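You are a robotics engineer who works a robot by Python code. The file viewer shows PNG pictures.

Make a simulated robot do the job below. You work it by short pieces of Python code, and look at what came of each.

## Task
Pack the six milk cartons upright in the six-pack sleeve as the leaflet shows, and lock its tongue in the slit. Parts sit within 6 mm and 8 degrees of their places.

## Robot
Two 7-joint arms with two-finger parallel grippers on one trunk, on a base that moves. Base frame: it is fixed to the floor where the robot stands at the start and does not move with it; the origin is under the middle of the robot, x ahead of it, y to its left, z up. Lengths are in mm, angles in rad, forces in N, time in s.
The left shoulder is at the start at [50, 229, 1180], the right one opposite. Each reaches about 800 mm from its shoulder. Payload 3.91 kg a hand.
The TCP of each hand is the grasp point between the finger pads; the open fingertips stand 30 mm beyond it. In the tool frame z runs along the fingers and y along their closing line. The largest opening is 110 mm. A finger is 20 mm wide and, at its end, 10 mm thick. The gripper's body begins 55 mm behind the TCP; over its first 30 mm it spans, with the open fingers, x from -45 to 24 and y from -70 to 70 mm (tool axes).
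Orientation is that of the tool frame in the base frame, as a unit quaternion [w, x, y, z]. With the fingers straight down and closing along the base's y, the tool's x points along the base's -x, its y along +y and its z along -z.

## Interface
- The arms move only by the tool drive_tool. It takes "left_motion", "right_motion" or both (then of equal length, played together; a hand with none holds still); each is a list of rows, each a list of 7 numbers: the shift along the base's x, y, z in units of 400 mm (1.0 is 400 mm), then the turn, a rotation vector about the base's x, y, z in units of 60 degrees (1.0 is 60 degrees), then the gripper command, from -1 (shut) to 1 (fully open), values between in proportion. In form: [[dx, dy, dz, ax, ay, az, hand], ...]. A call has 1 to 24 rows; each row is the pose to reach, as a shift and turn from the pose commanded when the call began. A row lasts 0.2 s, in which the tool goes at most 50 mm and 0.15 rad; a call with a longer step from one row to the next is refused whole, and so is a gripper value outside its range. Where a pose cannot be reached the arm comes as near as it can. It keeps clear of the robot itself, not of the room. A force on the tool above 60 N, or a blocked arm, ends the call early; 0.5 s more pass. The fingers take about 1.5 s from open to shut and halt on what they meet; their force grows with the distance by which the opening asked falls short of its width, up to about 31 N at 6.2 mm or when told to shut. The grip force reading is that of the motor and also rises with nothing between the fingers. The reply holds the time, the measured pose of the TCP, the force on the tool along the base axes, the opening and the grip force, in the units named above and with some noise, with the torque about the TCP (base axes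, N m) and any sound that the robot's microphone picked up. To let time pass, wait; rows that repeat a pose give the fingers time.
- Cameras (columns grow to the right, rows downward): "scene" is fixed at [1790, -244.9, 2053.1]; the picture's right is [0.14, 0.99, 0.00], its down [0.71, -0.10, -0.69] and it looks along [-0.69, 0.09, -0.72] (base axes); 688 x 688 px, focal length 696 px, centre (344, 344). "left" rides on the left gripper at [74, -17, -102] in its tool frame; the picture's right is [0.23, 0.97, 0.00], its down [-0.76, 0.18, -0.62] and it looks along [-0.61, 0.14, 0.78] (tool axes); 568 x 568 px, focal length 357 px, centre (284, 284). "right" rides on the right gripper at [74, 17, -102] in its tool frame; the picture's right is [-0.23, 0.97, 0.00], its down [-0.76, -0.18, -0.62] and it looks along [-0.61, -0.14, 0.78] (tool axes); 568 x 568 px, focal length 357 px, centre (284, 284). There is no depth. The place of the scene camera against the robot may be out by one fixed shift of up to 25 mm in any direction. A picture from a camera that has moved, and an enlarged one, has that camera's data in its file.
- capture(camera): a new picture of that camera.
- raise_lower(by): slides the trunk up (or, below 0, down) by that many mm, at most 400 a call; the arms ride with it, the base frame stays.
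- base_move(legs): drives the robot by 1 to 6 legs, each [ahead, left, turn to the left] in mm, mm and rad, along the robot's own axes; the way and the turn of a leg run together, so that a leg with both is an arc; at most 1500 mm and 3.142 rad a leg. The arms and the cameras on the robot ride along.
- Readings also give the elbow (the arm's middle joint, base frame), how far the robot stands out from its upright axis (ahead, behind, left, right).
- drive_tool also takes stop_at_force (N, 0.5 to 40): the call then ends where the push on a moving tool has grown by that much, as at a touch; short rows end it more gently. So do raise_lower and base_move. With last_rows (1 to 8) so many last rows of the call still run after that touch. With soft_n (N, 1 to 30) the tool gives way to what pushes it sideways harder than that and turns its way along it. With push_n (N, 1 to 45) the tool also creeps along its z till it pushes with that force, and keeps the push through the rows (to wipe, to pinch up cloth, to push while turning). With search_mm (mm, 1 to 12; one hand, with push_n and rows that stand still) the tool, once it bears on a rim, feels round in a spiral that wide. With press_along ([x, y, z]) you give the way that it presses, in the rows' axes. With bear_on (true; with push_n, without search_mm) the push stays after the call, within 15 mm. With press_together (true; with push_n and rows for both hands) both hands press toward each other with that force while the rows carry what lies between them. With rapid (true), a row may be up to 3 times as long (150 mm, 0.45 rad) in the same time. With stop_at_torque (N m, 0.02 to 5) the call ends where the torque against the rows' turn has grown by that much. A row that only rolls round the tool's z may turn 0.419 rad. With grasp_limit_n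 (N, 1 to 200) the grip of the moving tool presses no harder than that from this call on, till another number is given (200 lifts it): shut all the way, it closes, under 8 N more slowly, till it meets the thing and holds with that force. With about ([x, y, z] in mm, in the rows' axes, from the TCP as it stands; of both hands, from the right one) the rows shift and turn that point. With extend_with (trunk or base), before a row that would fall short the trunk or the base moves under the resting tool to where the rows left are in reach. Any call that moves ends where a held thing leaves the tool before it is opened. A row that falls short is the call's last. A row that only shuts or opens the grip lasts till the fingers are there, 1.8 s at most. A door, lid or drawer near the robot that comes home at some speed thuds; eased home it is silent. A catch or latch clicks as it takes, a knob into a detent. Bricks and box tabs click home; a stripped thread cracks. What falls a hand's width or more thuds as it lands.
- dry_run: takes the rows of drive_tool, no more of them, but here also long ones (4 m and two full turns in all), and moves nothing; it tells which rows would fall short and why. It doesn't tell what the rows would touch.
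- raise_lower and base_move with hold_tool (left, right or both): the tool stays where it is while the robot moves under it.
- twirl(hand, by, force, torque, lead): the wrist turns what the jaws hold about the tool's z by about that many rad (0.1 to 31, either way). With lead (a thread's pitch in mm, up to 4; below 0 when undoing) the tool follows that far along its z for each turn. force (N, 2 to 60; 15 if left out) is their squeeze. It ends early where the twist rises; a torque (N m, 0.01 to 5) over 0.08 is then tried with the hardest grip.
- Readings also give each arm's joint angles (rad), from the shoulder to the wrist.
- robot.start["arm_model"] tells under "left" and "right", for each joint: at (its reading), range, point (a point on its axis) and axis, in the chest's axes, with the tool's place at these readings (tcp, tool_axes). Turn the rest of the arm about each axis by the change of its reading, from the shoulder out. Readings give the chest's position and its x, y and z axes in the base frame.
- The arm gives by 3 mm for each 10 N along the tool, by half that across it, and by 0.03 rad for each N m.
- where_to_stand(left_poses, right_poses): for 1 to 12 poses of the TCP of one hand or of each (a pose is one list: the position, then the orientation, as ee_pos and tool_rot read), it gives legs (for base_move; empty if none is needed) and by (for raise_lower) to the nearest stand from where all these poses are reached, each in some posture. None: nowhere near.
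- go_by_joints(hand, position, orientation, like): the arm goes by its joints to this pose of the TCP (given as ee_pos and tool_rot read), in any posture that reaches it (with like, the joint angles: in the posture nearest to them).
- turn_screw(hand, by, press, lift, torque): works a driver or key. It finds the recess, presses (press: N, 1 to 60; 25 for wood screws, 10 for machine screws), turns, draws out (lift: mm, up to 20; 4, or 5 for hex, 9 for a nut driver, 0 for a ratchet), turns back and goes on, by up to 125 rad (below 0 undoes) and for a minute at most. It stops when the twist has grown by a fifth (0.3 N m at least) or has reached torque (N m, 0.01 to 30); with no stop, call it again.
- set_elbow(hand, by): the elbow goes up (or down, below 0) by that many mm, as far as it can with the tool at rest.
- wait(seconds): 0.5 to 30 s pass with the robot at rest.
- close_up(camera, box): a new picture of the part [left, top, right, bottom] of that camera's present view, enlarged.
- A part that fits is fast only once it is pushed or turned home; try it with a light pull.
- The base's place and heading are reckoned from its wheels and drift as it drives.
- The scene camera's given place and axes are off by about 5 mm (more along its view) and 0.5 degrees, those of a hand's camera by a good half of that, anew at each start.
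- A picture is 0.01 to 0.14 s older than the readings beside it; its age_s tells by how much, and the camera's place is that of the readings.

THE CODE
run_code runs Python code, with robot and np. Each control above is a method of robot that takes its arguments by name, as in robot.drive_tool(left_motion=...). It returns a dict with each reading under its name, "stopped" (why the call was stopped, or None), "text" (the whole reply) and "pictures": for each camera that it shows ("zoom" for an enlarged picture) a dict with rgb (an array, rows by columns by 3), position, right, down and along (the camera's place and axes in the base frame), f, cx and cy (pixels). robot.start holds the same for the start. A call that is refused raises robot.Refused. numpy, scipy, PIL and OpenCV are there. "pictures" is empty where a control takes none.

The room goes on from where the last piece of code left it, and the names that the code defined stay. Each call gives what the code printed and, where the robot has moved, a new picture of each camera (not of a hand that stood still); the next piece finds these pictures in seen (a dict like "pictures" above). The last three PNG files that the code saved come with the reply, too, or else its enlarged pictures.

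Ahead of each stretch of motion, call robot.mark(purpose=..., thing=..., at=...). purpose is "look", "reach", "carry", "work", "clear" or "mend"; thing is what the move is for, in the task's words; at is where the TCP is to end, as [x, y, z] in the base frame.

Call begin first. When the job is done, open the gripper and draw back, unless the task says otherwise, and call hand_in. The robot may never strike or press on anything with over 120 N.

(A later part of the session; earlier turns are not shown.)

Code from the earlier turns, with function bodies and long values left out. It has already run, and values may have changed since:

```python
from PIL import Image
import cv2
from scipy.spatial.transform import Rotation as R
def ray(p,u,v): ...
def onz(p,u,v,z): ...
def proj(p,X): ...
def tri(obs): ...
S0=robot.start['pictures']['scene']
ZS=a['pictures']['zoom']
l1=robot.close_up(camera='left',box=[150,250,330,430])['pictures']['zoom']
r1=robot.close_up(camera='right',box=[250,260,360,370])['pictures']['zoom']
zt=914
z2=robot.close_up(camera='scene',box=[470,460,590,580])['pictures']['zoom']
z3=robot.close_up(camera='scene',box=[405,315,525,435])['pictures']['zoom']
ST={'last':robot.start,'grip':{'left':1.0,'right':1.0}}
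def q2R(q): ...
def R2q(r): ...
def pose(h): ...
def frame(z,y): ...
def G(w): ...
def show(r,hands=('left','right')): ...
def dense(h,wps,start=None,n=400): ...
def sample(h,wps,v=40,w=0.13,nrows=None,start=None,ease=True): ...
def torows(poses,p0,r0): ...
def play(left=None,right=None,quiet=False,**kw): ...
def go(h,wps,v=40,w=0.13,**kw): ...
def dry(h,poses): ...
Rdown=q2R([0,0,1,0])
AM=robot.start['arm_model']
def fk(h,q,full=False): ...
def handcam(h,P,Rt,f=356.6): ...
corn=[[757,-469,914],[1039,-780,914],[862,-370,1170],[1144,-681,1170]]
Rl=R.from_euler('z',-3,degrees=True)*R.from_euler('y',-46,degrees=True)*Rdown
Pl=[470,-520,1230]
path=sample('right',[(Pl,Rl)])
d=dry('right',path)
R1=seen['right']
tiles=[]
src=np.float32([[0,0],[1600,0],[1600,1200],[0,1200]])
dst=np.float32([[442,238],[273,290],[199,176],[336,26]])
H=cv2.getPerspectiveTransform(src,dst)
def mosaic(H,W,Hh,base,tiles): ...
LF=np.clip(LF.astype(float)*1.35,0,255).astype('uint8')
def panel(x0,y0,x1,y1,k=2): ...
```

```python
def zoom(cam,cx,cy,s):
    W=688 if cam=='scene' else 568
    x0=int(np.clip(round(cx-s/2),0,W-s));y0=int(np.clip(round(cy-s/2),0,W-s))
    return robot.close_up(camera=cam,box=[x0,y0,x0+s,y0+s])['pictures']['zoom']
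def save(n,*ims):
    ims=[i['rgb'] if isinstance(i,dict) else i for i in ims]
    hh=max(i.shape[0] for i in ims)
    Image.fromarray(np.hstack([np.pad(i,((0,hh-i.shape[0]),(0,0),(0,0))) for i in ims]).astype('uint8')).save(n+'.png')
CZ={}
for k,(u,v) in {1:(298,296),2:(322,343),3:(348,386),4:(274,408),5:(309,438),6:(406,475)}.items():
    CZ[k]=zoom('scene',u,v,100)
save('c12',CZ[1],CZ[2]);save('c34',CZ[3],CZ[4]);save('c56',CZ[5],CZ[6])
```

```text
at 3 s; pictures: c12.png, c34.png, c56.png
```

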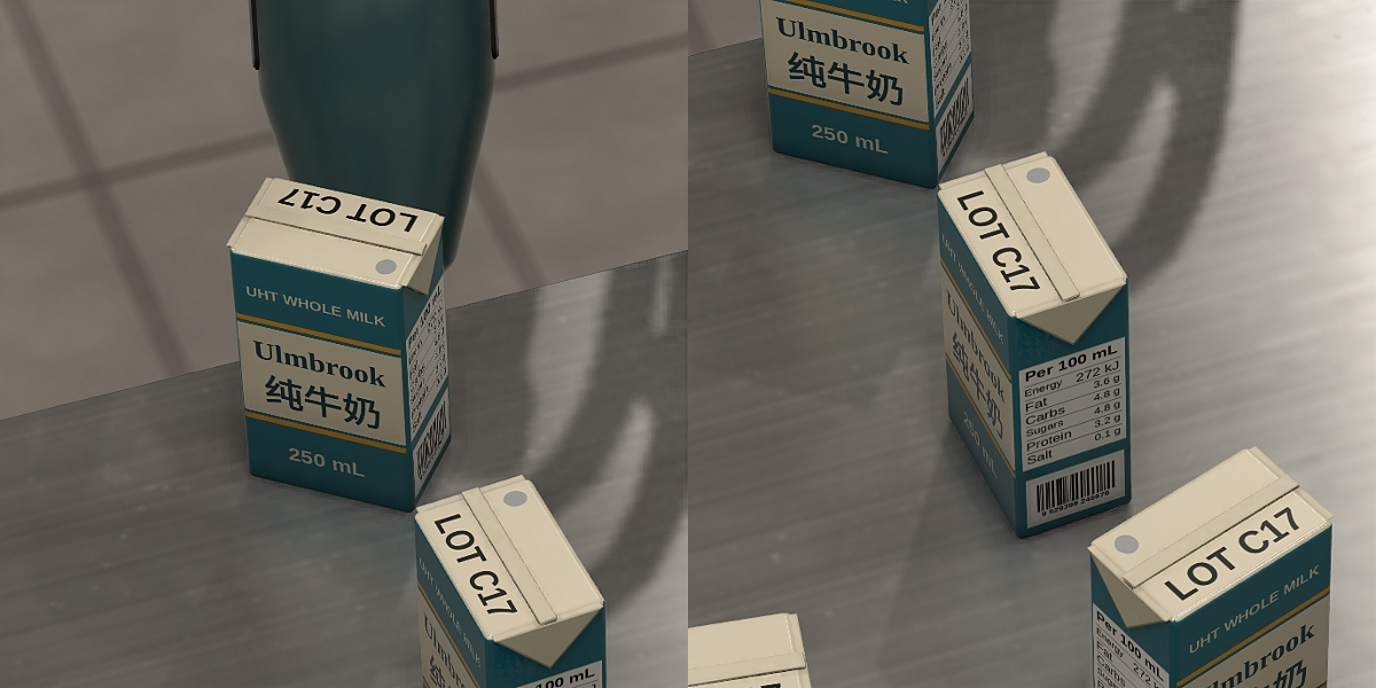

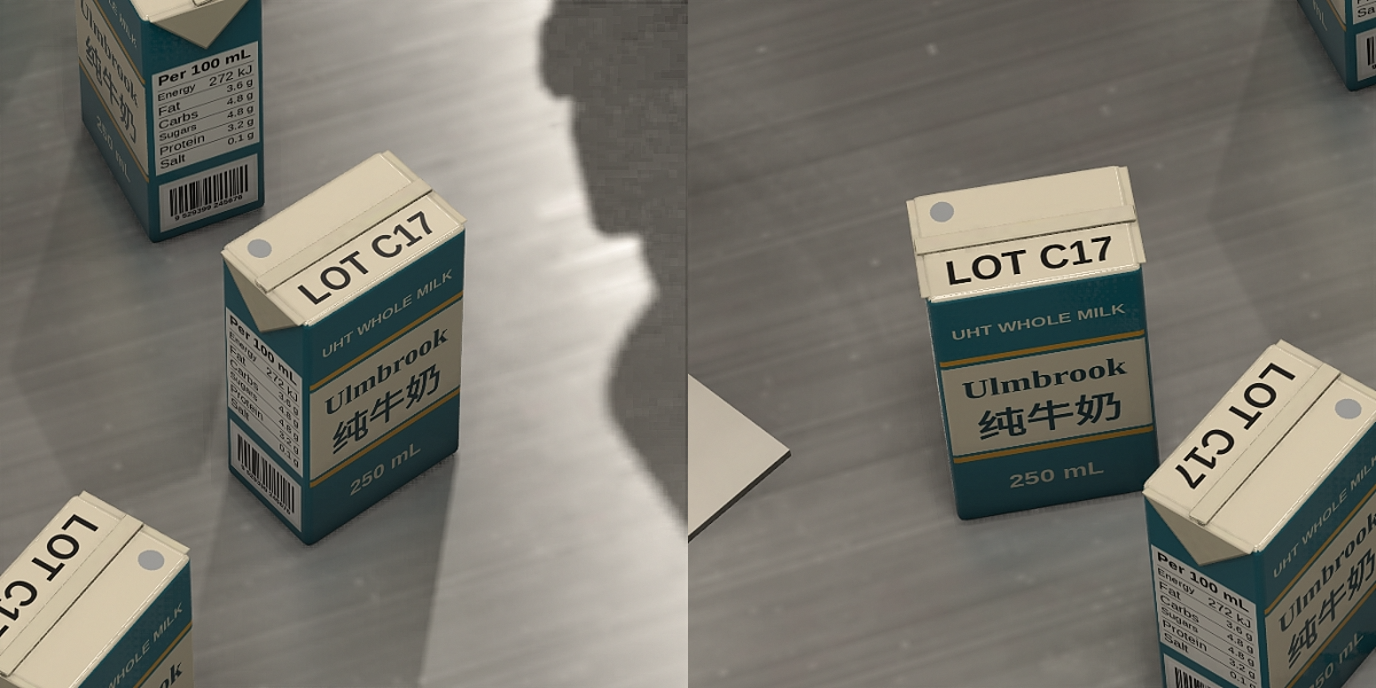

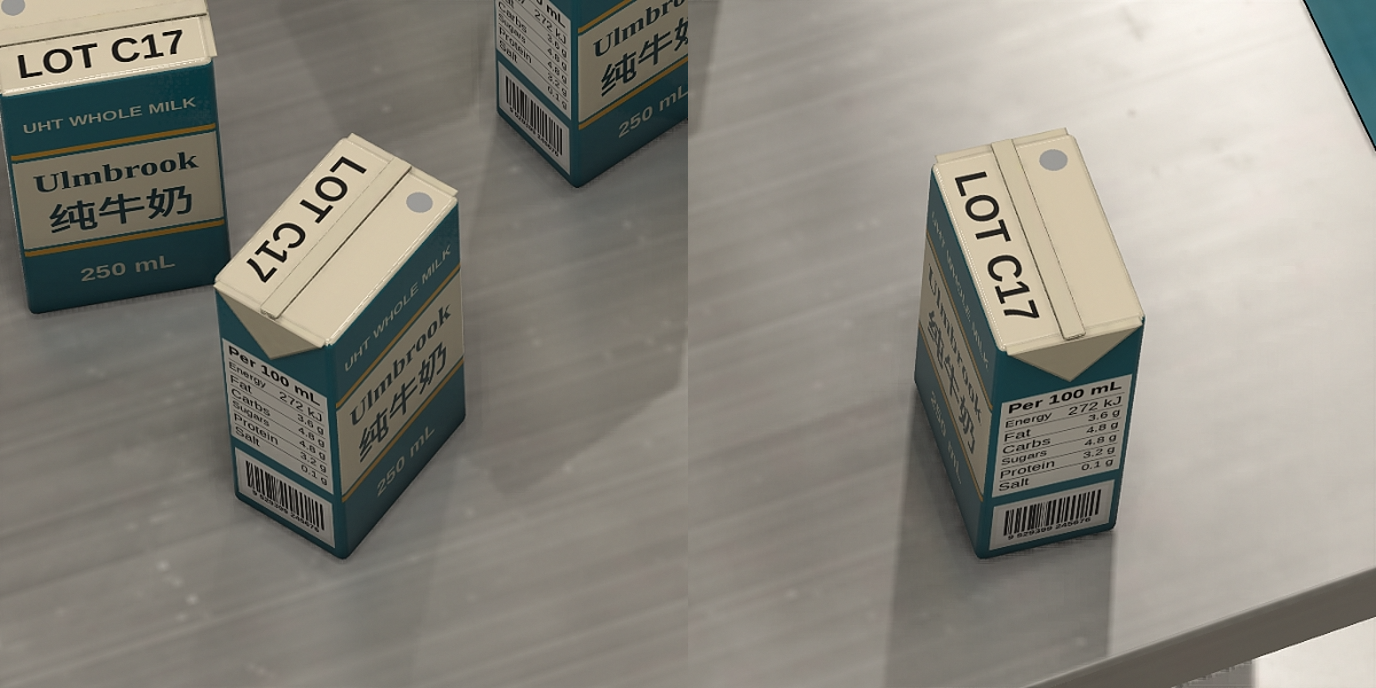

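```python
from scipy.optimize import least_squares
CT={1:[(268,178),(444,216),(411,287),(227,247)],2:[(359,151),(439,276),(326,317),(251,184)],3:[(222,251),(388,150),(466,219),(302,324)],4:[(219,201),(439,167),(457,260),(234,298)],5:[(458,191),(323,347),(214,284),(353,133)],6:[(377,128),(456,319),(320,351),(247,157)]}
def rect(P):
    P=np.array(P);l=(P[1]-P[0]+P[2]-P[3])/2;w=(P[3]-P[0]+P[2]-P[1])/2
    return P.mean(0),np.degrees(np.arctan2(l[1],l[0])),np.degrees(np.arctan2(w[1],w[0]))+90,np.linalg.norm(l),np.linalg.norm(w)
for k in CT: print(k,*[np.round(x,1) for x in rect([onz(CZ[k],*q,zt+105) for q in CT[k]])])
def tips(h,r=None):
    r=r or ST['last'];P=np.array(r[h+'_ee_pos']);Q=q2R(r[h+'_tool_rot']);w=r[h+'_width']/2
    return [P+Q.apply([x,s*(w+y),30]) for s in(-1,1) for x,y in((-10,0),(10,0),(10,10),(-10,10))]
def draw(p,pts,col=(255,0,0),im=None,r=2,poly=False):
    im=p['rgb'].copy() if im is None else im
    uv=[proj(p,X) for X in pts]
    if poly:
        cv2.polylines(im,[np.int32(np.round(np.array(uv)*16))],True,col,1,cv2.LINE_AA,4)
    else:
        for q in uv: cv2.circle(im,tuple(np.int32(np.round(q*16))),r*16,col,-1,cv2.LINE_AA,4)
    return im
FZ={}
for h in('left','right'):
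    c=proj(S0,pose(h)[0]);FZ[h]=zoom('scene',c[0],c[1],100)
save('fz',draw(FZ['right'],tips('right')),draw(FZ['left'],tips('left')))
for h in FZ: print([proj(FZ[h],t) for t in tips(h)])
r4=zoom('right',490,100,110); save('r4',r4)
```

```text
1 [ 589.4 -188.6 1019. ] 64.2 65.5 63.2 36.6
2 [ 747.  -149.9 1019. ] 16.2 17.9 61.6 37.2
3 [ 876.6 -112.1 1019. ] 122.0 121.8 62.3 35.7
4 [ 911.8 -263.7 1019. ] 94.4 93.8 62.7 35.5
5 [ 995.6 -204.1 1019. ] -41.9 -42.4 62.7 36.0
6 [1101.2  -38.4 1019. ] 7.2 7.3 61.6 36.2
[array([185.9, 450. ]), array([174.3, 418.7]), array([145.5, 420.8]), array([156.9, 452.2]), array([502.8, 426.4]), array([488.6, 395.5]), array([517. , 393.4]), array([531.4, 424.3])]
[array([161. , 445.8]), array([179.4, 459.6]), array([146.5, 461.3]), array([127.7, 447.5]), array([525.9, 427.7]), array([539.3, 441.7]), array([571.9, 440.1]), array([558.9, 426.1])]
at 3 s; pictures: fz.png, r4.png
```

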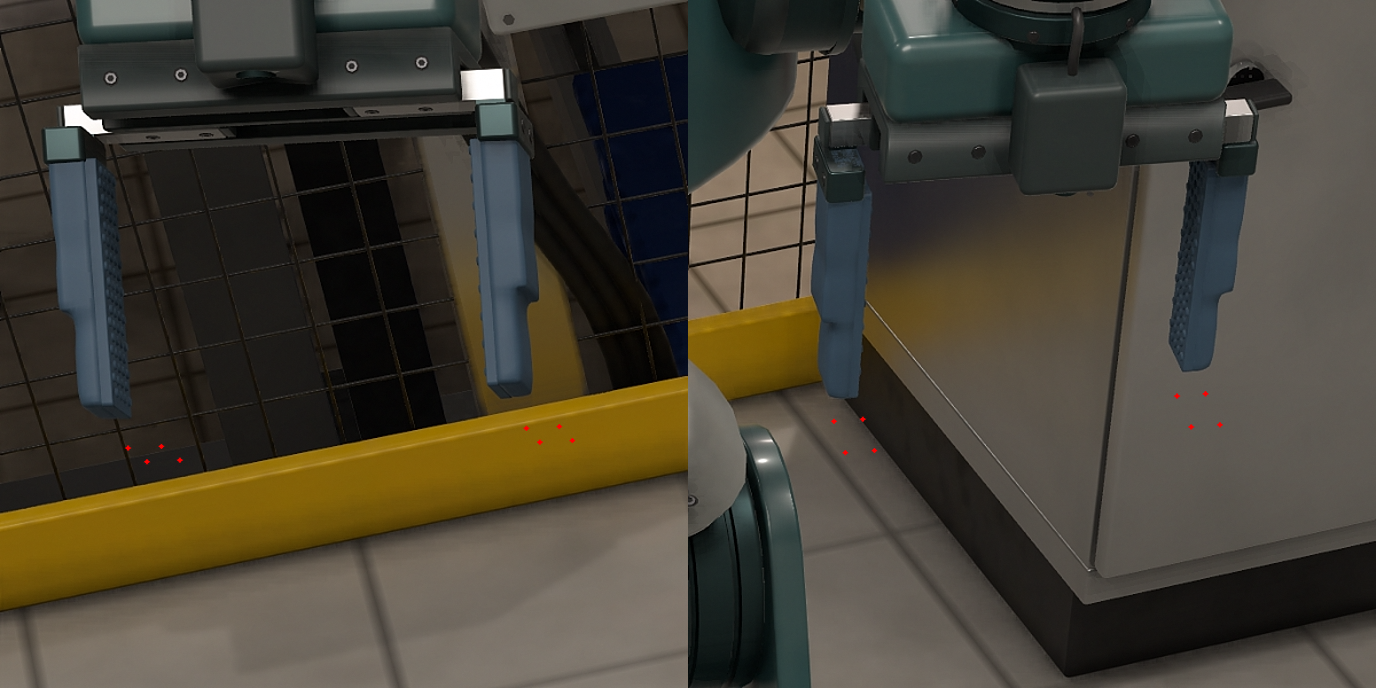

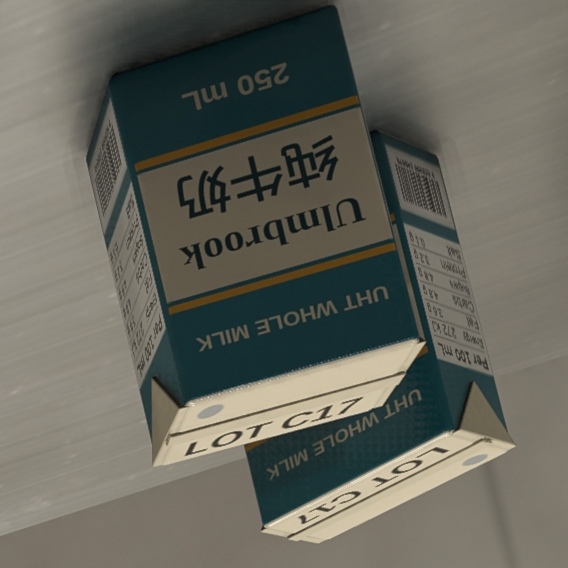

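```python
tl=zoom('left',345,160,90);ts=zoom('scene',457,270,100);tf=zoom('scene',590,455,100)
ra=zoom('right',380,55,100);sa=zoom('scene',215,410,100)
save('a1',tl,ts);save('a2',tf,sa);save('a3',ra)
```

```text
at 3 s; pictures: a1.png, a2.png, a3.png
```

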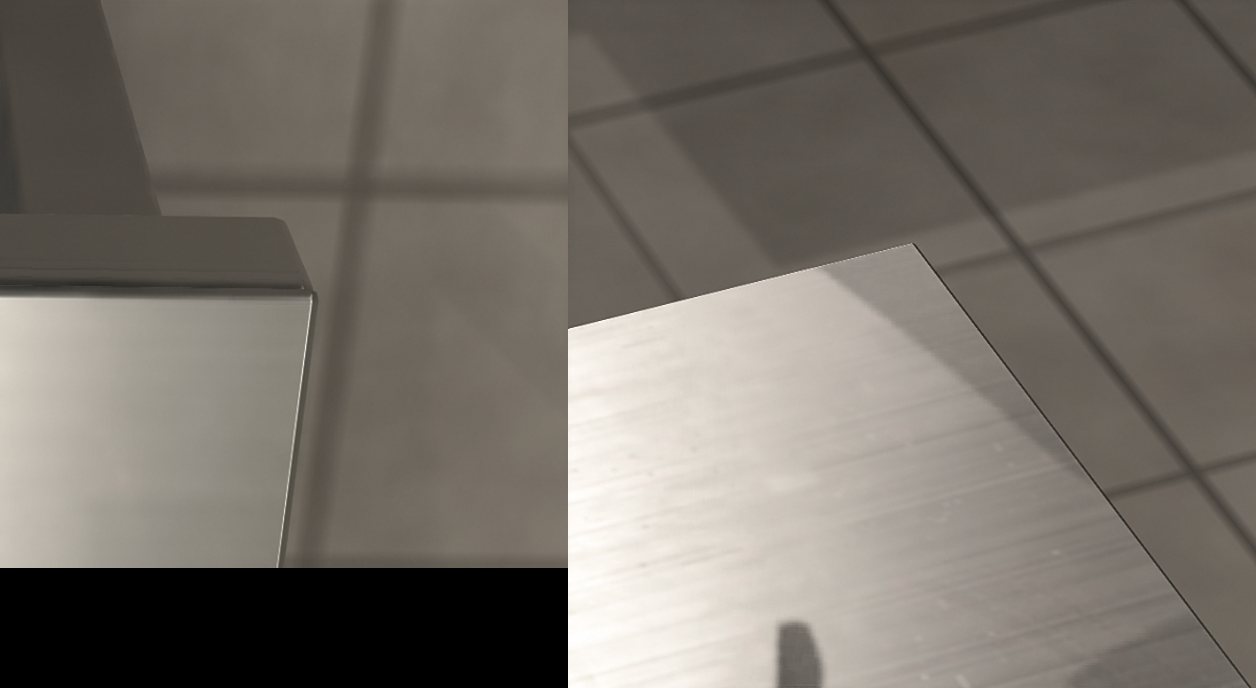

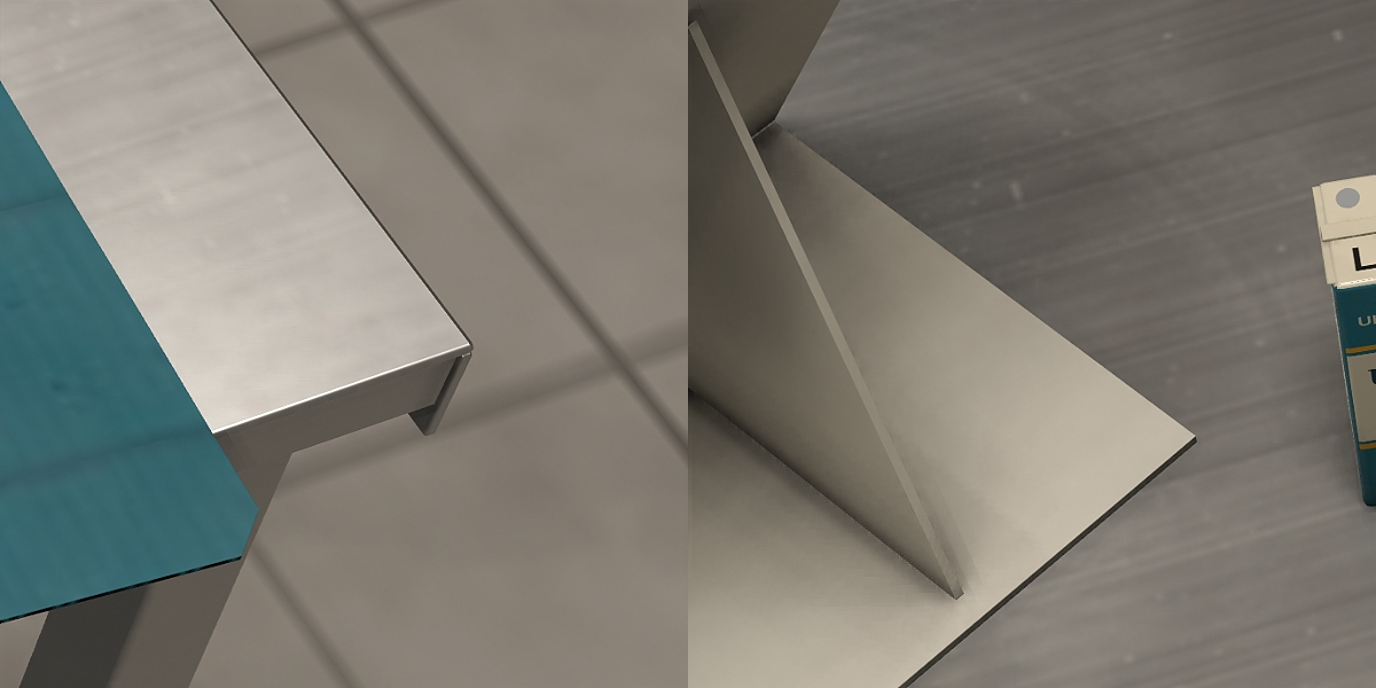

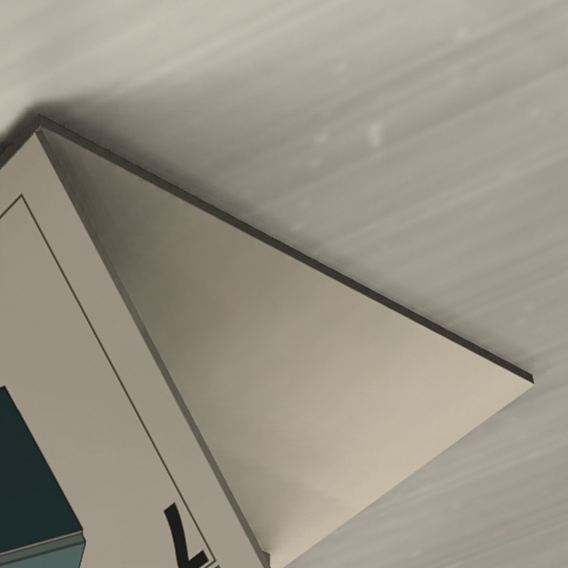

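```python
def corr(p,c):
    M=np.array([p['right'],p['down'],p['along']],float).T
    M2=M@R.from_rotvec(np.radians(c[3:6])).as_matrix()
    q={k:p[k] for k in p};q['position']=np.array(p['position'])+M@c[:3];q['right'],q['down'],q['along']=M2.T
    return q
def solve(params,priors,resf,loss='soft_l1'):
    keys=list(params);sz=[np.size(params[k]) for k in keys];x0=np.concatenate([np.ravel(np.array(params[k],float)) for k in keys])
    def un(x):
        o={};i=0
        for k,s in zip(keys,sz): o[k]=x[i:i+s];i+=s
        return o
    def f(x):
        o=un(x);r=[np.ravel(e) for e in resf(o)]
        r+=[(o[k]-np.ravel(priors[k][0]))/np.ravel(priors[k][1]) for k in priors]
        return np.concatenate(r)
    s=least_squares(f,x0,loss=loss,f_scale=1.5)
    try: sd=un(np.sqrt(np.diag(np.linalg.pinv(s.jac.T@s.jac))))
    except: sd=None
    return un(s.x),sd,s
def ctop(c,dim,z):
    a=np.radians(c[2]);l=np.array([np.cos(a),np.sin(a),0]);w=np.array([np.sin(a),-np.cos(a),0]);C=np.array([c[0],c[1],z+dim[2]])
    return [C+sl*l*dim[0]/2+sw*w*dim[1]/2 for sl,sw in((-1,-1),(1,-1),(1,1),(-1,1))]
r0=robot.start;r1_=ST['last']
def tipc(h,r,x,s): return np.array(r[h+'_ee_pos'])+q2R(r[h+'_tool_rot']).apply([x,s*60,30])
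par={'scene':np.zeros(6),'left':np.zeros(6),'right':np.zeros(6),'zt':[914],'dim':[62,36,105],'tab':[430,235,12.2,659],'s0':[729,45],'s1':[701,238],'t2':[700,121],'t3':[695,159],'la':[899,-341,917]}
for k in CT:
    m=rect([onz(CZ[k],*q,zt+105) for q in CT[k]]);par['c%d'%k]=[m[0][0],m[0][1],m[1]]
pri={'scene':(np.zeros(6),[14,14,14,.4,.4,.4]),'left':(np.zeros(6),[2,2,2,.25,.25,.25]),'right':(np.zeros(6),[2,2,2,.25,.25,.25])}
def res1(o):
    out=[];z=o['zt'][0]
    def ob(cam,p,X,uv,s=1.0):
        q=corr(p,o[cam]);d=np.linalg.norm(X-q['position']);out.append((proj(q,X)-uv)*d/p['f']/s)
    for k in CT:
        T=ctop(o['c%d'%k],o['dim'],z)
        for X,uv in zip(T,CT[k]): ob('scene',CZ[k],X,uv,.6)
    T=ctop(o['c4'],o['dim'],z)
    for i,uv in((0,(178,408)),(1,(424,339)),(3,(153,466))): ob('right',r4,T[i],uv,.7)
    T=ctop(o['c5'],o['dim'],z)
    for i,uv in((0,(514,445)),(3,(455,430)),(2,(261,530)),(1,(318,542))): ob('right',r4,T[i],uv,.7)
    bd=[61,38,0.5]
    B=ctop(o['c4'],bd,z);ob('right',r4,B[0],(111,75),1.2);ob('right',r4,B[1],(333,6),1.2);ob('scene',CZ[4],B[3],(271,519),1.2)
    B=ctop(o['c3'],bd,z);ob('scene',CZ[3],B[3],(307,545),1.2);ob('scene',CZ[3],B[2],(457,453),1.2)
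    B=ctop(o['c6'],bd,z);ob('scene',CZ[6],B[2],(290,559),1.2);ob('scene',CZ[6],B[1],(426,530),1.2)
    B=ctop(o['c1'],bd,z);ob('right',r1,B[0],(190,158),1.2);ob('right',r1,B[1],(396,194),1.2);ob('scene',CZ[1],B[3],(250,474),1.2);ob('scene',CZ[1],B[2],(415,512),1.2)
    for n,a_,b_ in(('s0',(68,216),(15,177)),('s1',(452,240),(470,80)),('t2',(224,200),(185,103)),('t3',(300,204),(274,87))):
        X=np.r_[o[n],z+1.5];ob('left',l1,X,a_,.6);ob('scene',z3,X,b_,.6)
    t=o['tab'];X=np.r_[t[:2],z];ob('left',tl,X,(316,293),1);ob('scene',ts,X,(346,243),1)
    ob('scene',tf,X+t[3]*np.array([np.cos(np.radians(t[2])),np.sin(np.radians(t[2])),0]),(472,346),1)
    ob('right',ra,o['la'],(534,382),.7);ob('scene',sa,o['la'],(508,438),.7);out.append([(o['la'][2]-z-3)/1])
    ob('scene',FZ['right'],tipc('right',r1_,0,-1),(107,409),1.5);ob('scene',FZ['right'],tipc('right',r1_,0,1),(510,391),1.5)
    ob('scene',FZ['left'],tipc('left',r1_,-9,-1),(157,398),1.5);ob('scene',FZ['left'],tipc('left',r1_,-9,1),(509,370),1.5)
    return out
o1,sd,s=solve(par,pri,res1)
for k in o1: print(k,np.round(o1[k],2).tolist(),np.round(sd[k],1))
print(np.array([np.round(np.linalg.norm(e),1) for e in res1(o1)]))
```

```text
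scene [4.31, 4.25, 18.85, -0.25, 0.04, 0.19] [5.5 5.3 3.3 0.2 0.2 0.1]
left [-0.63, -1.32, -0.8, 0.18, -0.15, 0.11] [1.7 1.9 1.7 0.2 0.2 0.2]
right [0.01, 0.07, -0.61, 0.15, 0.05, -0.29] [1.4 1.7 1.5 0.2 0.2 0.1]
zt [901.5] [1.5]
dim [62.08, 35.92, 102.59] [0.3 0.3 0.7]
tab [437.24, 238.8, 12.29, 655.45] [1.9 1.5 0.2 2. ]
s0 [734.9, 48.67] [1.7 1.4]
s1 [707.81, 239.33] [1.8 1.6]
t2 [705.42, 123.33] [1.7 1.4]
t3 [700.66, 160.47] [1.7 1.5]
la [900.93, -334.3, 903.42] [1.9 1.4 1.6]
c1 [592.13, -182.5, 64.35] [1.7 0.9 0.6]
c2 [748.64, -144.35, 16.01] [1.7 1.2 0.6]
c3 [877.05, -107.18, 121.6] [1.7 1.5 0.6]
c4 [911.15, -257.96, 93.94] [1.8 1.5 0.5]
c5 [994.63, -198.92, -42.07] [1.9 1.7 0.4]
c6 [1099.95, -34.33, 6.83] [2.  2.1 0.5]
[0.3 0.5 1.9 0.7 0.5 2.5 1.3 0.3 0.2 0.6 0.8 0.5 0.4 0.9 0.8 0.5 0.4 0.2
 0.4 0.7 0.8 0.9 0.4 0.9 0.9 0.9 0.3 0.4 0.8 0.5 0.4 1.7 1.9 0.7 0.8 2.
 1.  0.5 0.7 0.8 0.5 0.7 0.6 0.7 0.2 0.2 1.  1.  0.5 0.5 0.1 0.1 0.  0.4
 0.4 1.1 0.6 0.5 0.3 0.7]
at 3 s; pictures: none, as the robot has not moved
```

```python
CAL={k:o1[k].copy() for k in('scene','left','right')};ZT=float(o1['zt'][0])
def C(cam,p): return corr(p,CAL[cam])
def rectify(pics,O,eu,ev,ur,vr,k=3,grid=None):
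    # columns along eu, rows along -ev
    us=np.arange(ur[0],ur[1],1/k);vs=np.arange(vr[1],vr[0],-1/k)
    U,V=np.meshgrid(us,vs);X=np.array(O)+U[...,None]*np.array(eu)+V[...,None]*np.array(ev)
    out=np.zeros(U.shape+(3,),'uint8')
    for p in pics:
        d=X-p['position'];zz=d@p['along'];mx=(p['cx']+p['f']*(d@p['right'])/zz-.5).astype('f');my=(p['cy']+p['f']*(d@p['down'])/zz-.5).astype('f')
        m=(zz>0)&(mx>0)&(my>0)&(mx<p['rgb'].shape[1]-1)&(my<p['rgb'].shape[0]-1)
        out[m]=cv2.remap(p['rgb'],mx,my,cv2.INTER_CUBIC)[m]
    return out
def ticks(im,ur,vr,k,step=10):
    im=im.copy()
    for u in range(int(np.ceil(ur[0]/step))*step,int(ur[1]),step):
        x=int(round((u-ur[0])*k));big=u%(5*step)==0;cv2.line(im,(x,0),(x,14 if big else 7),(255,255,0),1)
        if big: cv2.putText(im,str(u),(x+2,26),0,.45,(255,255,0),1,cv2.LINE_AA)
    for v in range(int(np.ceil(vr[0]/step))*step,int(vr[1]),step):
        y=int(round((vr[1]-v)*k));big=v%(5*step)==0;cv2.line(im,(0,y),(14 if big else 7,y),(255,255,0),1)
        if big: cv2.putText(im,str(v),(16,y+4),0,.45,(255,255,0),1,cv2.LINE_AA)
    return im
def ax(deg):
    a=np.radians(deg);return np.array([np.cos(a),np.sin(a),0]),np.array([-np.sin(a),np.cos(a),0])
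EZ=np.array([0,0,1.])
mid=zoom('scene',495,420,115)
pics=[C('scene',p) for p in(ZS,mid,z3,z2)]
d=o1['s1']-o1['s0'];ang=np.degrees(np.arctan2(d[1],d[0]))-90;O=np.r_[(o1['s0']+o1['s1'])/2,ZT+1.5];print(ang,O,np.linalg.norm(d))
eu,ev=ax(ang)
im=rectify(pics,O,eu,ev,(-30,450),(-115,115),3)
im2=np.clip((im.astype(float)-30)*2,0,255).astype('uint8')
save('sl',ticks(im2,(-30,450),(-115,115),3))
g=im[...,1].astype(float)[100:590].mean(0)
from scipy.signal import find_peaks
from scipy.ndimage import gaussian_filter1d as gf
hp=gf(g,2)-gf(g,20)
print('dark',[(round(i/3-30,1),round(hp[i],1)) for i in find_peaks(-hp,height=1.2)[0]]);print('light',[(round(i/3-30,1),round(hp[i],1)) for i in find_peaks(hp,height=2)[0]])
```

```text
8.08669444173529 [721.4 144.  903. ] 192.5756819518207
dark [(np.float64(-20.0), np.float64(-5.4)), (np.float64(-17.0), np.float64(-12.1)), (np.float64(1.0), np.float64(-9.3)), (np.float64(108.0), np.float64(-10.7)), (np.float64(146.3), np.float64(-2.4)), (np.float64(158.7), np.float64(-2.5)), (np.float64(194.3), np.float64(-8.0)), (np.float64(307.0), np.float64(-5.6)), (np.float64(390.7), np.float64(-8.8)), (np.float64(393.7), np.float64(-12.1)), (np.float64(401.3), np.float64(-2.4)), (np.float64(431.0), np.float64(-33.2))]
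light [(np.float64(-1.3), np.float64(5.4)), (np.float64(101.0), np.float64(2.7)), (np.float64(114.0), np.float64(11.9)), (np.float64(149.7), np.float64(3.4)), (np.float64(153.7), np.float64(8.8)), (np.float64(189.3), np.float64(9.1)), (np.float64(314.0), np.float64(2.2)), (np.float64(383.0), np.float64(2.1)), (np.float64(396.3), np.float64(26.9)), (np.float64(428.7), np.float64(6.8))]
at 3 s; pictures: sl.png
```

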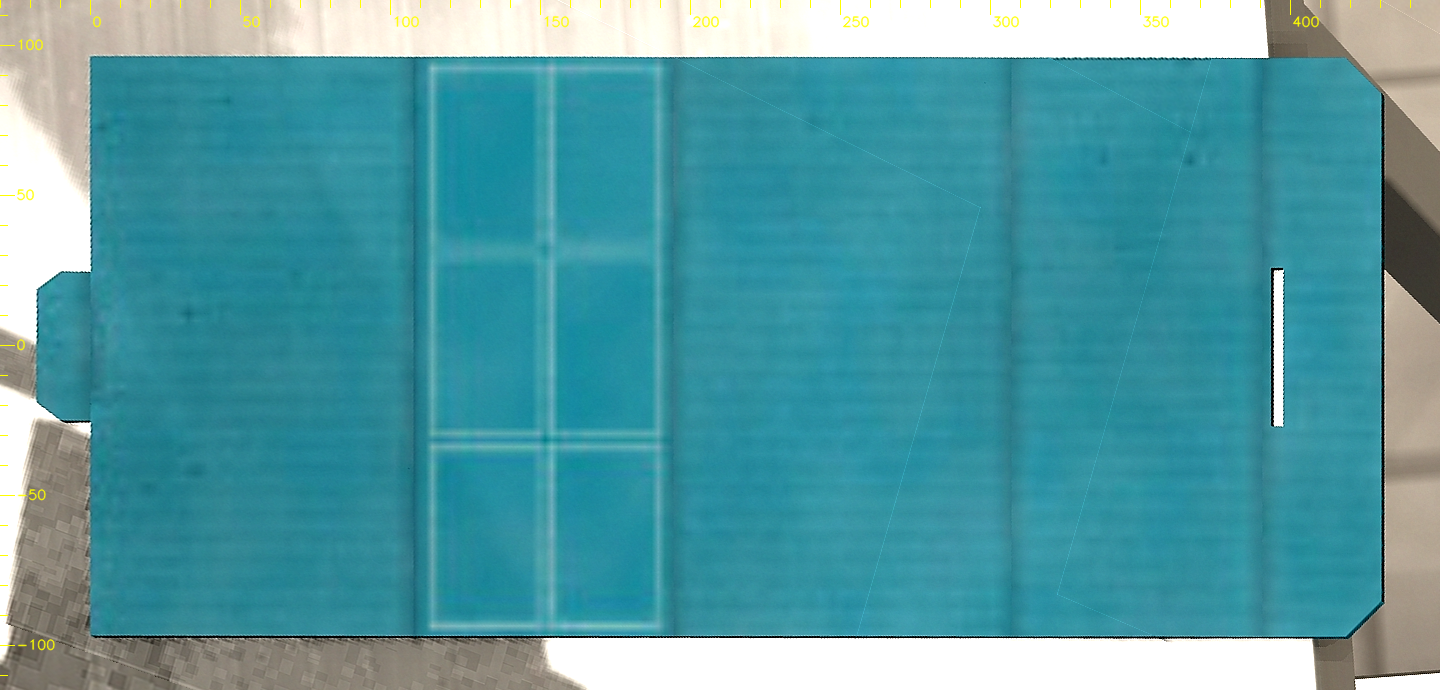

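```python
T0=np.r_[o1['tab'][:2],ZT];TA=float(o1['tab'][2]);tx,ty=ax(TA)
SL0=(O.copy(),ang)
SLT=(T0-20*tx-128*ty+1.5*EZ,TA+10)
def SP(u,v,w=0,S=None):
    S=S or SL;eu,ev=ax(S[1]);return S[0]+u*eu+v*ev+w*EZ
def Rx(xdeg,tilt=0,lean=0):
    # fingers down, tool x at heading xdeg; tilt swings the fingers toward tool +x; lean swings them toward tool +y
    l,_=ax(xdeg);Q=frame(-EZ,np.cross(-EZ,l))
    return Q*R.from_euler('y',tilt,degrees=True)*R.from_euler('x',-lean,degrees=True)
def rv(ax_,a):
    K=np.array([[0,-ax_[2],ax_[1]],[ax_[2],0,-ax_[0]],[-ax_[1],ax_[0],0]]);return np.eye(3)+np.sin(a)*K+(1-np.cos(a))*K@K
AMn={h:(np.array([np.array(a)/np.linalg.norm(a) for a in AM[h]['axis']]),np.array(AM[h]['point']),np.array(AM[h]['at']),np.array(AM[h]['range']),np.array(AM[h]['tcp']),R.from_matrix(np.array(AM[h]['tool_axes']).T).as_matrix()) for h in AM}
def fkj(h,q):
    A,Pt,at,_,tcp,ta=AMn[h];Rm=np.eye(3);t=np.zeros(3);pts=[];axs=[]
    for i in range(7):
        pts.append(Rm@Pt[i]+t);axs.append(Rm@A[i]);Ri=rv(A[i],q[i]-at[i]);t=Rm@(Pt[i]-Ri@Pt[i])+t;Rm=Rm@Ri
    P=Rm@tcp+t;axs=np.array(axs);pts=np.array(pts)
    return P,Rm@ta,np.vstack([np.cross(axs,P-pts).T/200,axs.T]),pts
def ik(h,P,Q,q0,stand,it=60):
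    Rb=R.from_euler('z',stand[2],degrees=True).inv();Pc=Rb.apply(np.array(P)-[stand[0],stand[1],stand[3]]);Qc=(Rb*Q).as_matrix()
    rg=AMn[h][3];q=np.array(q0,float);mid=rg.mean(1);hw=(rg[:,1]-rg[:,0])/2
    for i in range(it):
        p,A,J,pts=fkj(h,q);e=np.r_[(Pc-p)/200,R.from_matrix(Qc@A.T).as_rotvec()]
        Ji=J.T@np.linalg.inv(J@J.T+0.003*np.eye(6));n=-(np.eye(7)-Ji@J)@(((q-mid)/hw)**7)*(0.15 if i<it-12 else 0)
        dq=Ji@e+n;dq*=min(1,0.3/max(1e-9,abs(dq).max()));q=np.clip(q+dq,rg[:,0],rg[:,1])
    p,A,J,pts=fkj(h,q)
    return q,np.linalg.norm(Pc-p)+200*R.from_matrix(Qc@A.T).magnitude(),np.minimum(q-rg[:,0],rg[:,1]-q),Rb.inv().apply(pts)+[stand[0],stand[1],stand[3]]
CH=102.6
XD={1:64.35,2:16.0,3:121.6,4:93.9,5:137.9,6:6.8}
def poses(t6=30):
    ps={'drag0':(SP(150,0,30,SL0),Rx(SL0[1])),'drag1':(SP(150,0,30,SLT),Rx(SLT[1]))}
    for k in XD: ps['c%d'%k]=(np.r_[o1['c%d'%k][:2],ZT+CH-12],Rx(XD[k],t6 if k==6 else 0))
    ps['pA']=(SP(171,-63,CH-12,SLT),Rx(SLT[1]+90,t6));ps['pC']=(SP(171,63,CH-12,SLT),Rx(SLT[1]+90));ps['pF']=(SP(132,-63,CH+120,SLT),Rx(SLT[1]+90))
    return ps
ps=poses()
print(robot.where_to_stand(right_poses=[list(map(float,np.r_[p,R2q(q)])) for p,q in ps.values()])['text'])
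q0=[1.0,0.6,-1.0,1.5,-0.8,1.4,0]
for a_,b_,hd,zc in((-265,200,45,1230),(-265,230,55,1230),(-265,200,55,1280),(-265,200,70,1240),(-265,260,70,1240)):
    c=T0+a_*tx-b_*ty;st=(c[0],c[1],TA+hd,zc);print(np.round(st))
    for n,(p,Q) in ps.items():
        q,e,m,pts=ik('right',p,Q,q0,st);print('  ',n,round(e,1),np.round(q,2).tolist(),'marg',round(m.min(),2),m.argmin()+1)
```

```text
legs: None
by: None
[ 221.  -13.   57. 1230.]
   drag0 0.0 [1.24, 1.07, -1.42, 1.28, -1.68, 1.39, 1.07] marg 0.62 6
   drag1 0.0 [1.23, 1.0, -1.58, 2.19, -1.89, 1.44, 1.82] marg 0.33 4
   c1 91.9 [0.38, 2.57, -1.63, 2.51, -1.81, 0.36, 0.07] marg 0.0 2
   c2 0.0 [0.7, 2.24, -1.34, 2.19, -1.4, 0.89, 0.68] marg 0.33 4
   c3 0.0 [0.8, 1.87, -1.18, 1.67, -1.39, 1.2, -1.31] marg 0.7 2
   c4 0.0 [0.85, 1.99, -1.44, 1.36, -1.15, 1.13, -1.35] marg 0.58 2
   c5 0.0 [0.81, 1.63, -1.1, 0.91, -1.36, 1.37, -2.14] marg 0.63 6
   c6 0.0 [1.0, 1.29, -1.01, 0.85, -1.93, 1.01, 0.48] marg 0.82 4
   pA 0.0 [0.74, 1.64, -1.07, 2.38, -1.65, 0.8, -0.24] marg 0.13 4
   pC 0.0 [1.5, 0.82, -1.64, 2.02, -1.67, 1.48, 0.25] marg 0.49 4
   pF 0.0 [1.85, 1.24, -1.51, 2.39, -1.27, 1.72, 0.22] marg 0.12 4
[ 227.  -42.   67. 1230.]
   drag0 0.0 [1.07, 1.29, -1.26, 1.39, -1.68, 1.37, 1.13] marg 0.64 6
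   drag1 0.0 [1.14, 1.16, -1.49, 2.25, -1.91, 1.43, 1.89] marg 0.27 4
   c1 96.2 [0.29, 2.57, -1.87, 2.51, -2.24, 0.18, 0.45] marg 0.0 2
   c2 0.0 [0.62, 2.42, -1.5, 2.24, -1.31, 0.69, 0.62] marg 0.15 2
   c3 0.0 [0.86, 2.08, -1.39, 1.75, -1.29, 1.07, -1.32] marg 0.48 2
   c4 0.0 [0.94, 2.18, -1.67, 1.43, -1.07, 1.05, -1.38] marg 0.38 2
   c5 0.0 [0.93, 1.87, -1.48, 1.03, -1.12, 1.23, -2.15] marg 0.69 2
   c6 0.0 [0.5, 1.58, -0.8, 1.0, -1.69, 0.87, 0.6] marg 0.97 4
   pA 0.0 [0.7, 1.85, -1.14, 2.45, -1.68, 0.61, -0.15] marg 0.06 4
   pC 0.0 [1.44, 0.99, -1.58, 2.08, -1.69, 1.5, 0.32] marg 0.43 4
   pF 0.0 [1.71, 1.39, -1.33, 2.45, -1.26, 1.79, 0.31] marg 0.06 4
[ 221.  -13.   67. 1280.]
   drag0 0.0 [0.9, 1.31, -1.23, 1.37, -1.67, 1.24, 1.08] marg 0.77 6
   drag1 0.0 [0.92, 1.21, -1.46, 2.24, -2.07, 1.33, 1.86] marg 0.27 4
   c1 32.7 [0.62, 2.51, -2.14, 2.51, -2.36, 0.34, 0.41] marg 0.0 4
   c2 0.0 [0.37, 2.3, -1.59, 2.15, -1.21, 0.38, 0.49] marg 0.27 2
   c3 0.0 [0.77, 2.04, -1.52, 1.67, -1.22, 0.88, -1.43] marg 0.53 2
   c4 0.0 [0.94, 2.08, -1.85, 1.29, -0.92, 0.91, -1.54] marg 0.48 2
   c5 0.0 [0.9, 1.78, -1.69, 0.87, -0.91, 1.1, -2.32] marg 0.68 7
   c6 0.0 [0.45, 1.54, -0.92, 0.89, -1.55, 0.71, 0.5] marg 0.86 4
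   pA 0.0 [0.56, 1.86, -1.27, 2.4, -1.85, 0.41, -0.16] marg 0.11 4
   pC 0.0 [1.24, 1.06, -1.53, 2.14, -1.84, 1.45, 0.3] marg 0.38 4
   pF 24.0 [1.24, 1.56, -1.06, 2.51, -1.42, 1.67, 0.22] marg 0.0 4
[ 221.  -13.   82. 1240.]
   drag0 0.0 [0.35, 1.83, -1.05, 1.57, -1.26, 0.91, 1.01] marg 0.74 2
   drag1 0.0 [0.69, 1.67, -1.29, 2.48, -2.02, 1.15, 1.96] marg 0.04 4
   c1 80.2 [0.49, 2.57, -2.48, 2.47, -0.44, 0.07, -1.64] marg 0.0 2
   c2 0.0 [0.41, 2.52, -2.01, 2.11, -0.39, 0.34, -0.4] marg 0.04 2
   c3 0.0 [0.9, 2.39, -1.82, 1.66, -1.03, 0.87, -1.68] marg 0.18 2
   c4 0.0 [1.15, 2.41, -2.06, 1.17, -0.9, 1.05, -1.71] marg 0.16 2
   c5 0.0 [1.48, 2.15, -1.9, 0.77, -1.24, 1.33, -2.4] marg 0.42 2
   c6 0.0 [0.59, 1.89, -1.68, 0.96, -0.65, 0.48, 0.1] marg 0.67 2
   pA 4.0 [0.73, 2.35, -1.65, 2.51, -1.23, 0.23, -0.82] marg 0.0 4
   pC 0.0 [1.02, 1.51, -1.24, 2.38, -1.75, 1.44, 0.35] marg 0.14 4
   pF 79.3 [1.17, 2.25, -0.87, 2.51, -1.12, 1.52, -0.03] marg 0.0 4
[ 234.  -72.   82. 1240.]
   drag0 0.0 [0.54, 1.65, -1.0, 1.51, -1.46, 1.12, 1.15] marg 0.89 6
   drag1 0.0 [0.86, 1.45, -1.32, 2.34, -1.95, 1.31, 1.98] marg 0.17 4
   c1 65.9 [0.48, 2.57, -2.34, 2.51, -2.57, 0.15, 0.63] marg 0.0 2
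   c2 0.0 [0.35, 2.52, -1.83, 2.24, -0.72, 0.29, 0.07] marg 0.04 2
   c3 0.0 [0.88, 2.34, -1.71, 1.77, -1.14, 0.88, -1.45] marg 0.22 2
   c4 0.0 [0.97, 2.4, -2.0, 1.4, -0.85, 0.92, -1.55] marg 0.17 2
   c5 0.0 [1.27, 2.16, -1.86, 1.03, -1.12, 1.21, -2.21] marg 0.41 2
   c6 0.0 [0.35, 1.9, -1.4, 1.07, -0.88, 0.45, 0.41] marg 0.67 2
   pA 0.0 [0.69, 2.16, -1.43, 2.51, -1.76, 0.32, -0.09] marg 0.0 4
   pC 0.0 [1.21, 1.3, -1.38, 2.2, -1.74, 1.5, 0.37] marg 0.31 4
   pF 26.6 [1.0, 1.86, -0.68, 2.51, -1.21, 1.62, 0.26] marg 0.0 4
at 3 s; pictures: scene
```

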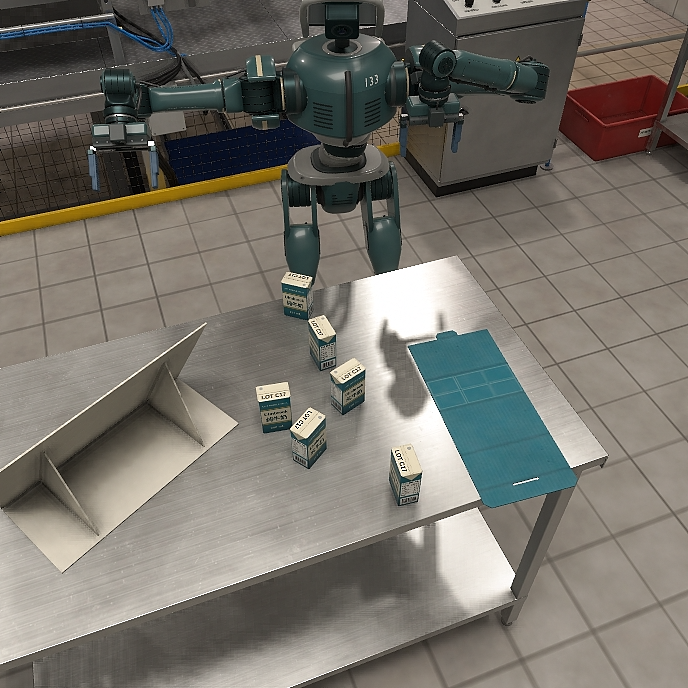

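```python
import time,itertools
t_=time.time()
def P2(t1,t5,t6):
    ps=poses(t6)
    ps['c1']=(ps['c1'][0],Rx(XD[1],t1));ps['c1up']=(ps['c1'][0]+[0,0,60],Rx(XD[1],t1));ps['c5']=(ps['c5'][0],Rx(XD[5],t5))
    return {k:ps[k] for k in('c1','c1up','c4','c5','c6','pA','drag0')}
for a_,b_,hd,zc in((-270,150,35,1250),(-270,180,30,1250),(-270,130,45,1250),(-270,100,45,1250),(-270,130,40,1280),(-270,200,25,1250)):
    c=T0+a_*tx-b_*ty;st=(c[0],c[1],TA+hd,zc);o_=[]
    for n,(p,Q) in P2(-20,-20,38).items():
        q,e,m,pts=ik('right',p,Q,q0,st,40);o_.append('%s e%.0f m%.2f(j%d)'%(n,e,m.min(),m.argmin()+1))
    print(a_,b_,hd,zc,o_)
print(time.time()-t_)
```

```text
-270 150 35 1250 ['c1 e0 m0.01(j4)', 'c1up e18 m0.00(j4)', 'c4 e0 m0.76(j6)', 'c5 e0 m0.76(j6)', 'c6 e0 m0.66(j4)', 'pA e0 m0.26(j4)', 'drag0 e0 m0.64(j6)']
-270 180 30 1250 ['c1 e0 m0.02(j4)', 'c1up e15 m0.00(j4)', 'c4 e0 m0.64(j6)', 'c5 e0 m0.69(j6)', 'c6 e0 m0.54(j4)', 'pA e0 m0.34(j4)', 'drag0 e0 m0.64(j6)']
-270 130 45 1250 ['c1 e0 m0.03(j4)', 'c1up e29 m0.00(j2)', 'c4 e0 m0.65(j2)', 'c5 e0 m0.83(j2)', 'c6 e0 m0.80(j4)', 'pA e0 m0.17(j4)', 'drag0 e0 m0.66(j6)']
-270 100 45 1250 ['c1 e0 m0.10(j4)', 'c1up e60 m0.00(j2)', 'c4 e0 m0.69(j2)', 'c5 e0 m0.84(j2)', 'c6 e0 m0.72(j4)', 'pA e0 m0.19(j4)', 'drag0 e0 m0.68(j6)']
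-270 130 40 1280 ['c1 e0 m0.07(j4)', 'c1up e0 m0.00(j4)', 'c4 e0 m0.80(j2)', 'c5 e0 m0.95(j6)', 'c6 e0 m0.66(j4)', 'pA e0 m0.26(j4)', 'drag0 e0 m0.71(j6)']
-270 200 25 1250 ['c1 e0 m0.06(j4)', 'c1up e0 m0.01(j4)', 'c4 e0 m0.55(j6)', 'c5 e0 m0.68(j6)', 'c6 e0 m0.20(j4)', 'pA e0 m0.43(j4)', 'drag0 e0 m0.59(j4)']
0.8012547492980957
at 3 s; pictures: none, as the robot has not moved
```

```python
def basepose():
    r=ST['last'];A=np.array(r['chest axes']);c=r['chest position']
    return c[0],c[1],np.degrees(np.arctan2(A[0][1],A[0][0])),c[2]
def leg(x,y,hd):
    x0,y0,h0,_=basepose();th=np.radians(hd-h0);D=R.from_euler('z',-h0,degrees=True).apply([x-x0,y-y0,0])[:2]
    if abs(th)<1e-3: return [float(D[0]),float(D[1]),float(th)]
    V=np.array([[np.sin(th),-(1-np.cos(th))],[1-np.cos(th),np.sin(th)]])/th;d=np.linalg.solve(V,D)
    return [float(d[0]),float(d[1]),float(th)]
c=T0-272*tx-190*ty
lg=leg(c[0],c[1],TA+45);print(c,lg)
robot.mark(purpose='reach',thing='six-pack sleeve',at=[870,165,935])
ST['last']=robot.raise_lower(by=60)
ST['last']=r=robot.base_move(legs=[lg]);print(r['text']);print(basepose())
```

```text
[211.9  -4.7 901.5] [190.6339369406425, -110.70121380734217, 0.9998648184736111]
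time_s: 7.3
left_ee_pos: [285.9, 402.4, 1264.8]
left_tool_rot: [0.001, -0.482, 0.876, 0.0]
left_contact_force: [-0.9, 0.6, -0.5]
left_torque: [0.04, -0.04, -0.02]
left_width: 109.9
left_finger_force: 0.1
left_joint angles: [1.944, 0.679, -1.325, 1.815, -1.147, 1.946, -1.888]
left_elbow: [11.6, 455.4, 1338.5]
right_ee_pos: [897.2, 112.4, 1289.2]
right_tool_rot: [0.348, -0.423, 0.817, 0.181]
right_contact_force: [0.1, -0.1, -0.6]
right_torque: [-0.03, -0.02, 0.03]
right_width: 110.1
right_finger_force: 0.0
right_joint angles: [1.876, 1.518, -1.297, 1.665, -1.655, 1.356, -2.95]
right_elbow: [707.2, -223.9, 1254.1]
trunk travel left (down, up): [-461.0, 42.0]
robot x, y, heading: [209.2, -7.5, 1.007]
stands out: [501.0, 295.0, 474.0, 591.0]
chest position: [208.2, -5.6, 1240.9]
chest axes: [[0.5343, 0.8453, 0.0003], [-0.8453, 0.5343, 0.0], [-0.0002, -0.0003, 1.0]]
(208.2, -5.6, np.float64(57.703703780901805), 1240.9)
at 7 s; pictures: scene, right, left
```

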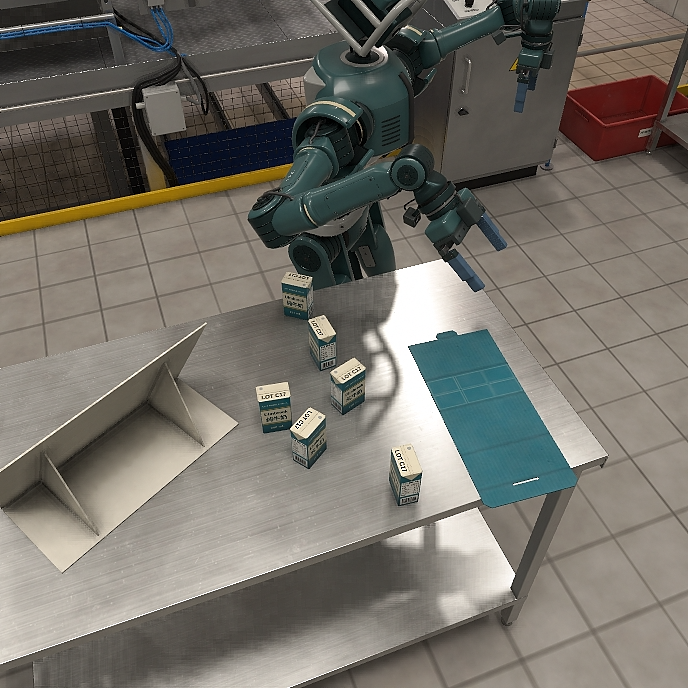

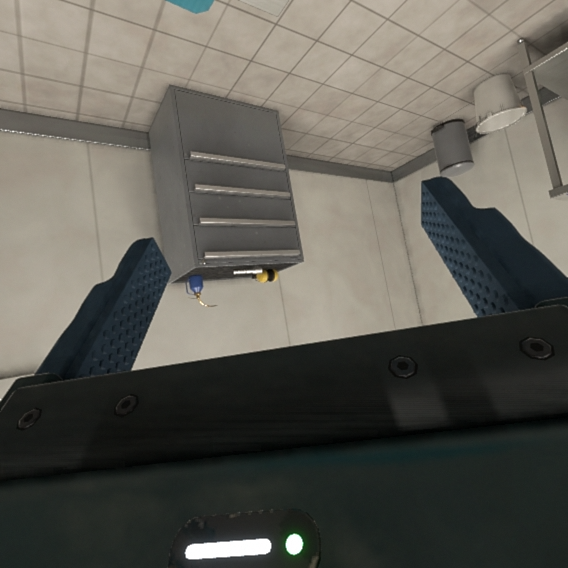

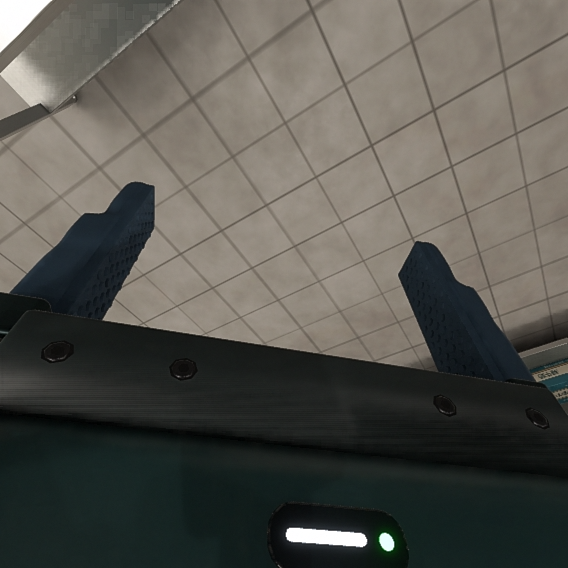

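```python
SL=SL0
Pd=SP(150,0,30+35,SL0);Qd=Rx(SL0[1]+180)
path=sample('right',[(Pd,Qd,G(80))])
d=dry('right',path);print(d)
if 'every' in d:
    robot.mark(purpose='reach',thing='six-pack sleeve',at=list(map(float,SP(150,0,30,SL0))))
    r=play(right=path)
    h1=C('right',r['pictures']['right'])
    def sleeve_lines(p,S,im=None,col=(255,60,60)):
        im=draw(p,[SP(u,v,0,S) for u,v in((0,-96),(0,96),(430,96),(430,-96))],col,im,poly=True) if False else (p['rgb'].copy() if im is None else im)
        for seg in ([(0,-96.2),(0,96.2)],[(108,-96.2),(108,96.2)],[(194.3,-96.2),(194.3,96.2)],[(307,-96.2),(307,96.2)],[(390.7,-96.2),(390.7,96.2)],[(0,96.2),(419,96.2)],[(0,-96.2),(419,-96.2)]):
            for t in np.linspace(0,1,25):
                X=SP(*(np.array(seg[0])*(1-t)+np.array(seg[1])*t),0,S)
                if (X-p['position'])@p['along']>20: draw(p,[X],col,im,r=1)
        return im
    save('h',sleeve_lines(h1,SL0))
```

```text
every row is in reach
t 9.9 stopped None
right [872.5 168.1 966.9] F [ 0.3 -0.1  0.2] w 80.0 gf 0.1 j [1.45, 1.1, -1.66, 1.26, -1.56, 1.37, -2.12]
Traceback (most recent call last):
  File "code18", line 9, in <module>
    h1=C('right',r['pictures']['right'])
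                 ~~~~~~~~~~~~~^^^^^^^^^
KeyError: 'right'
at 10 s; pictures: scene, right
```

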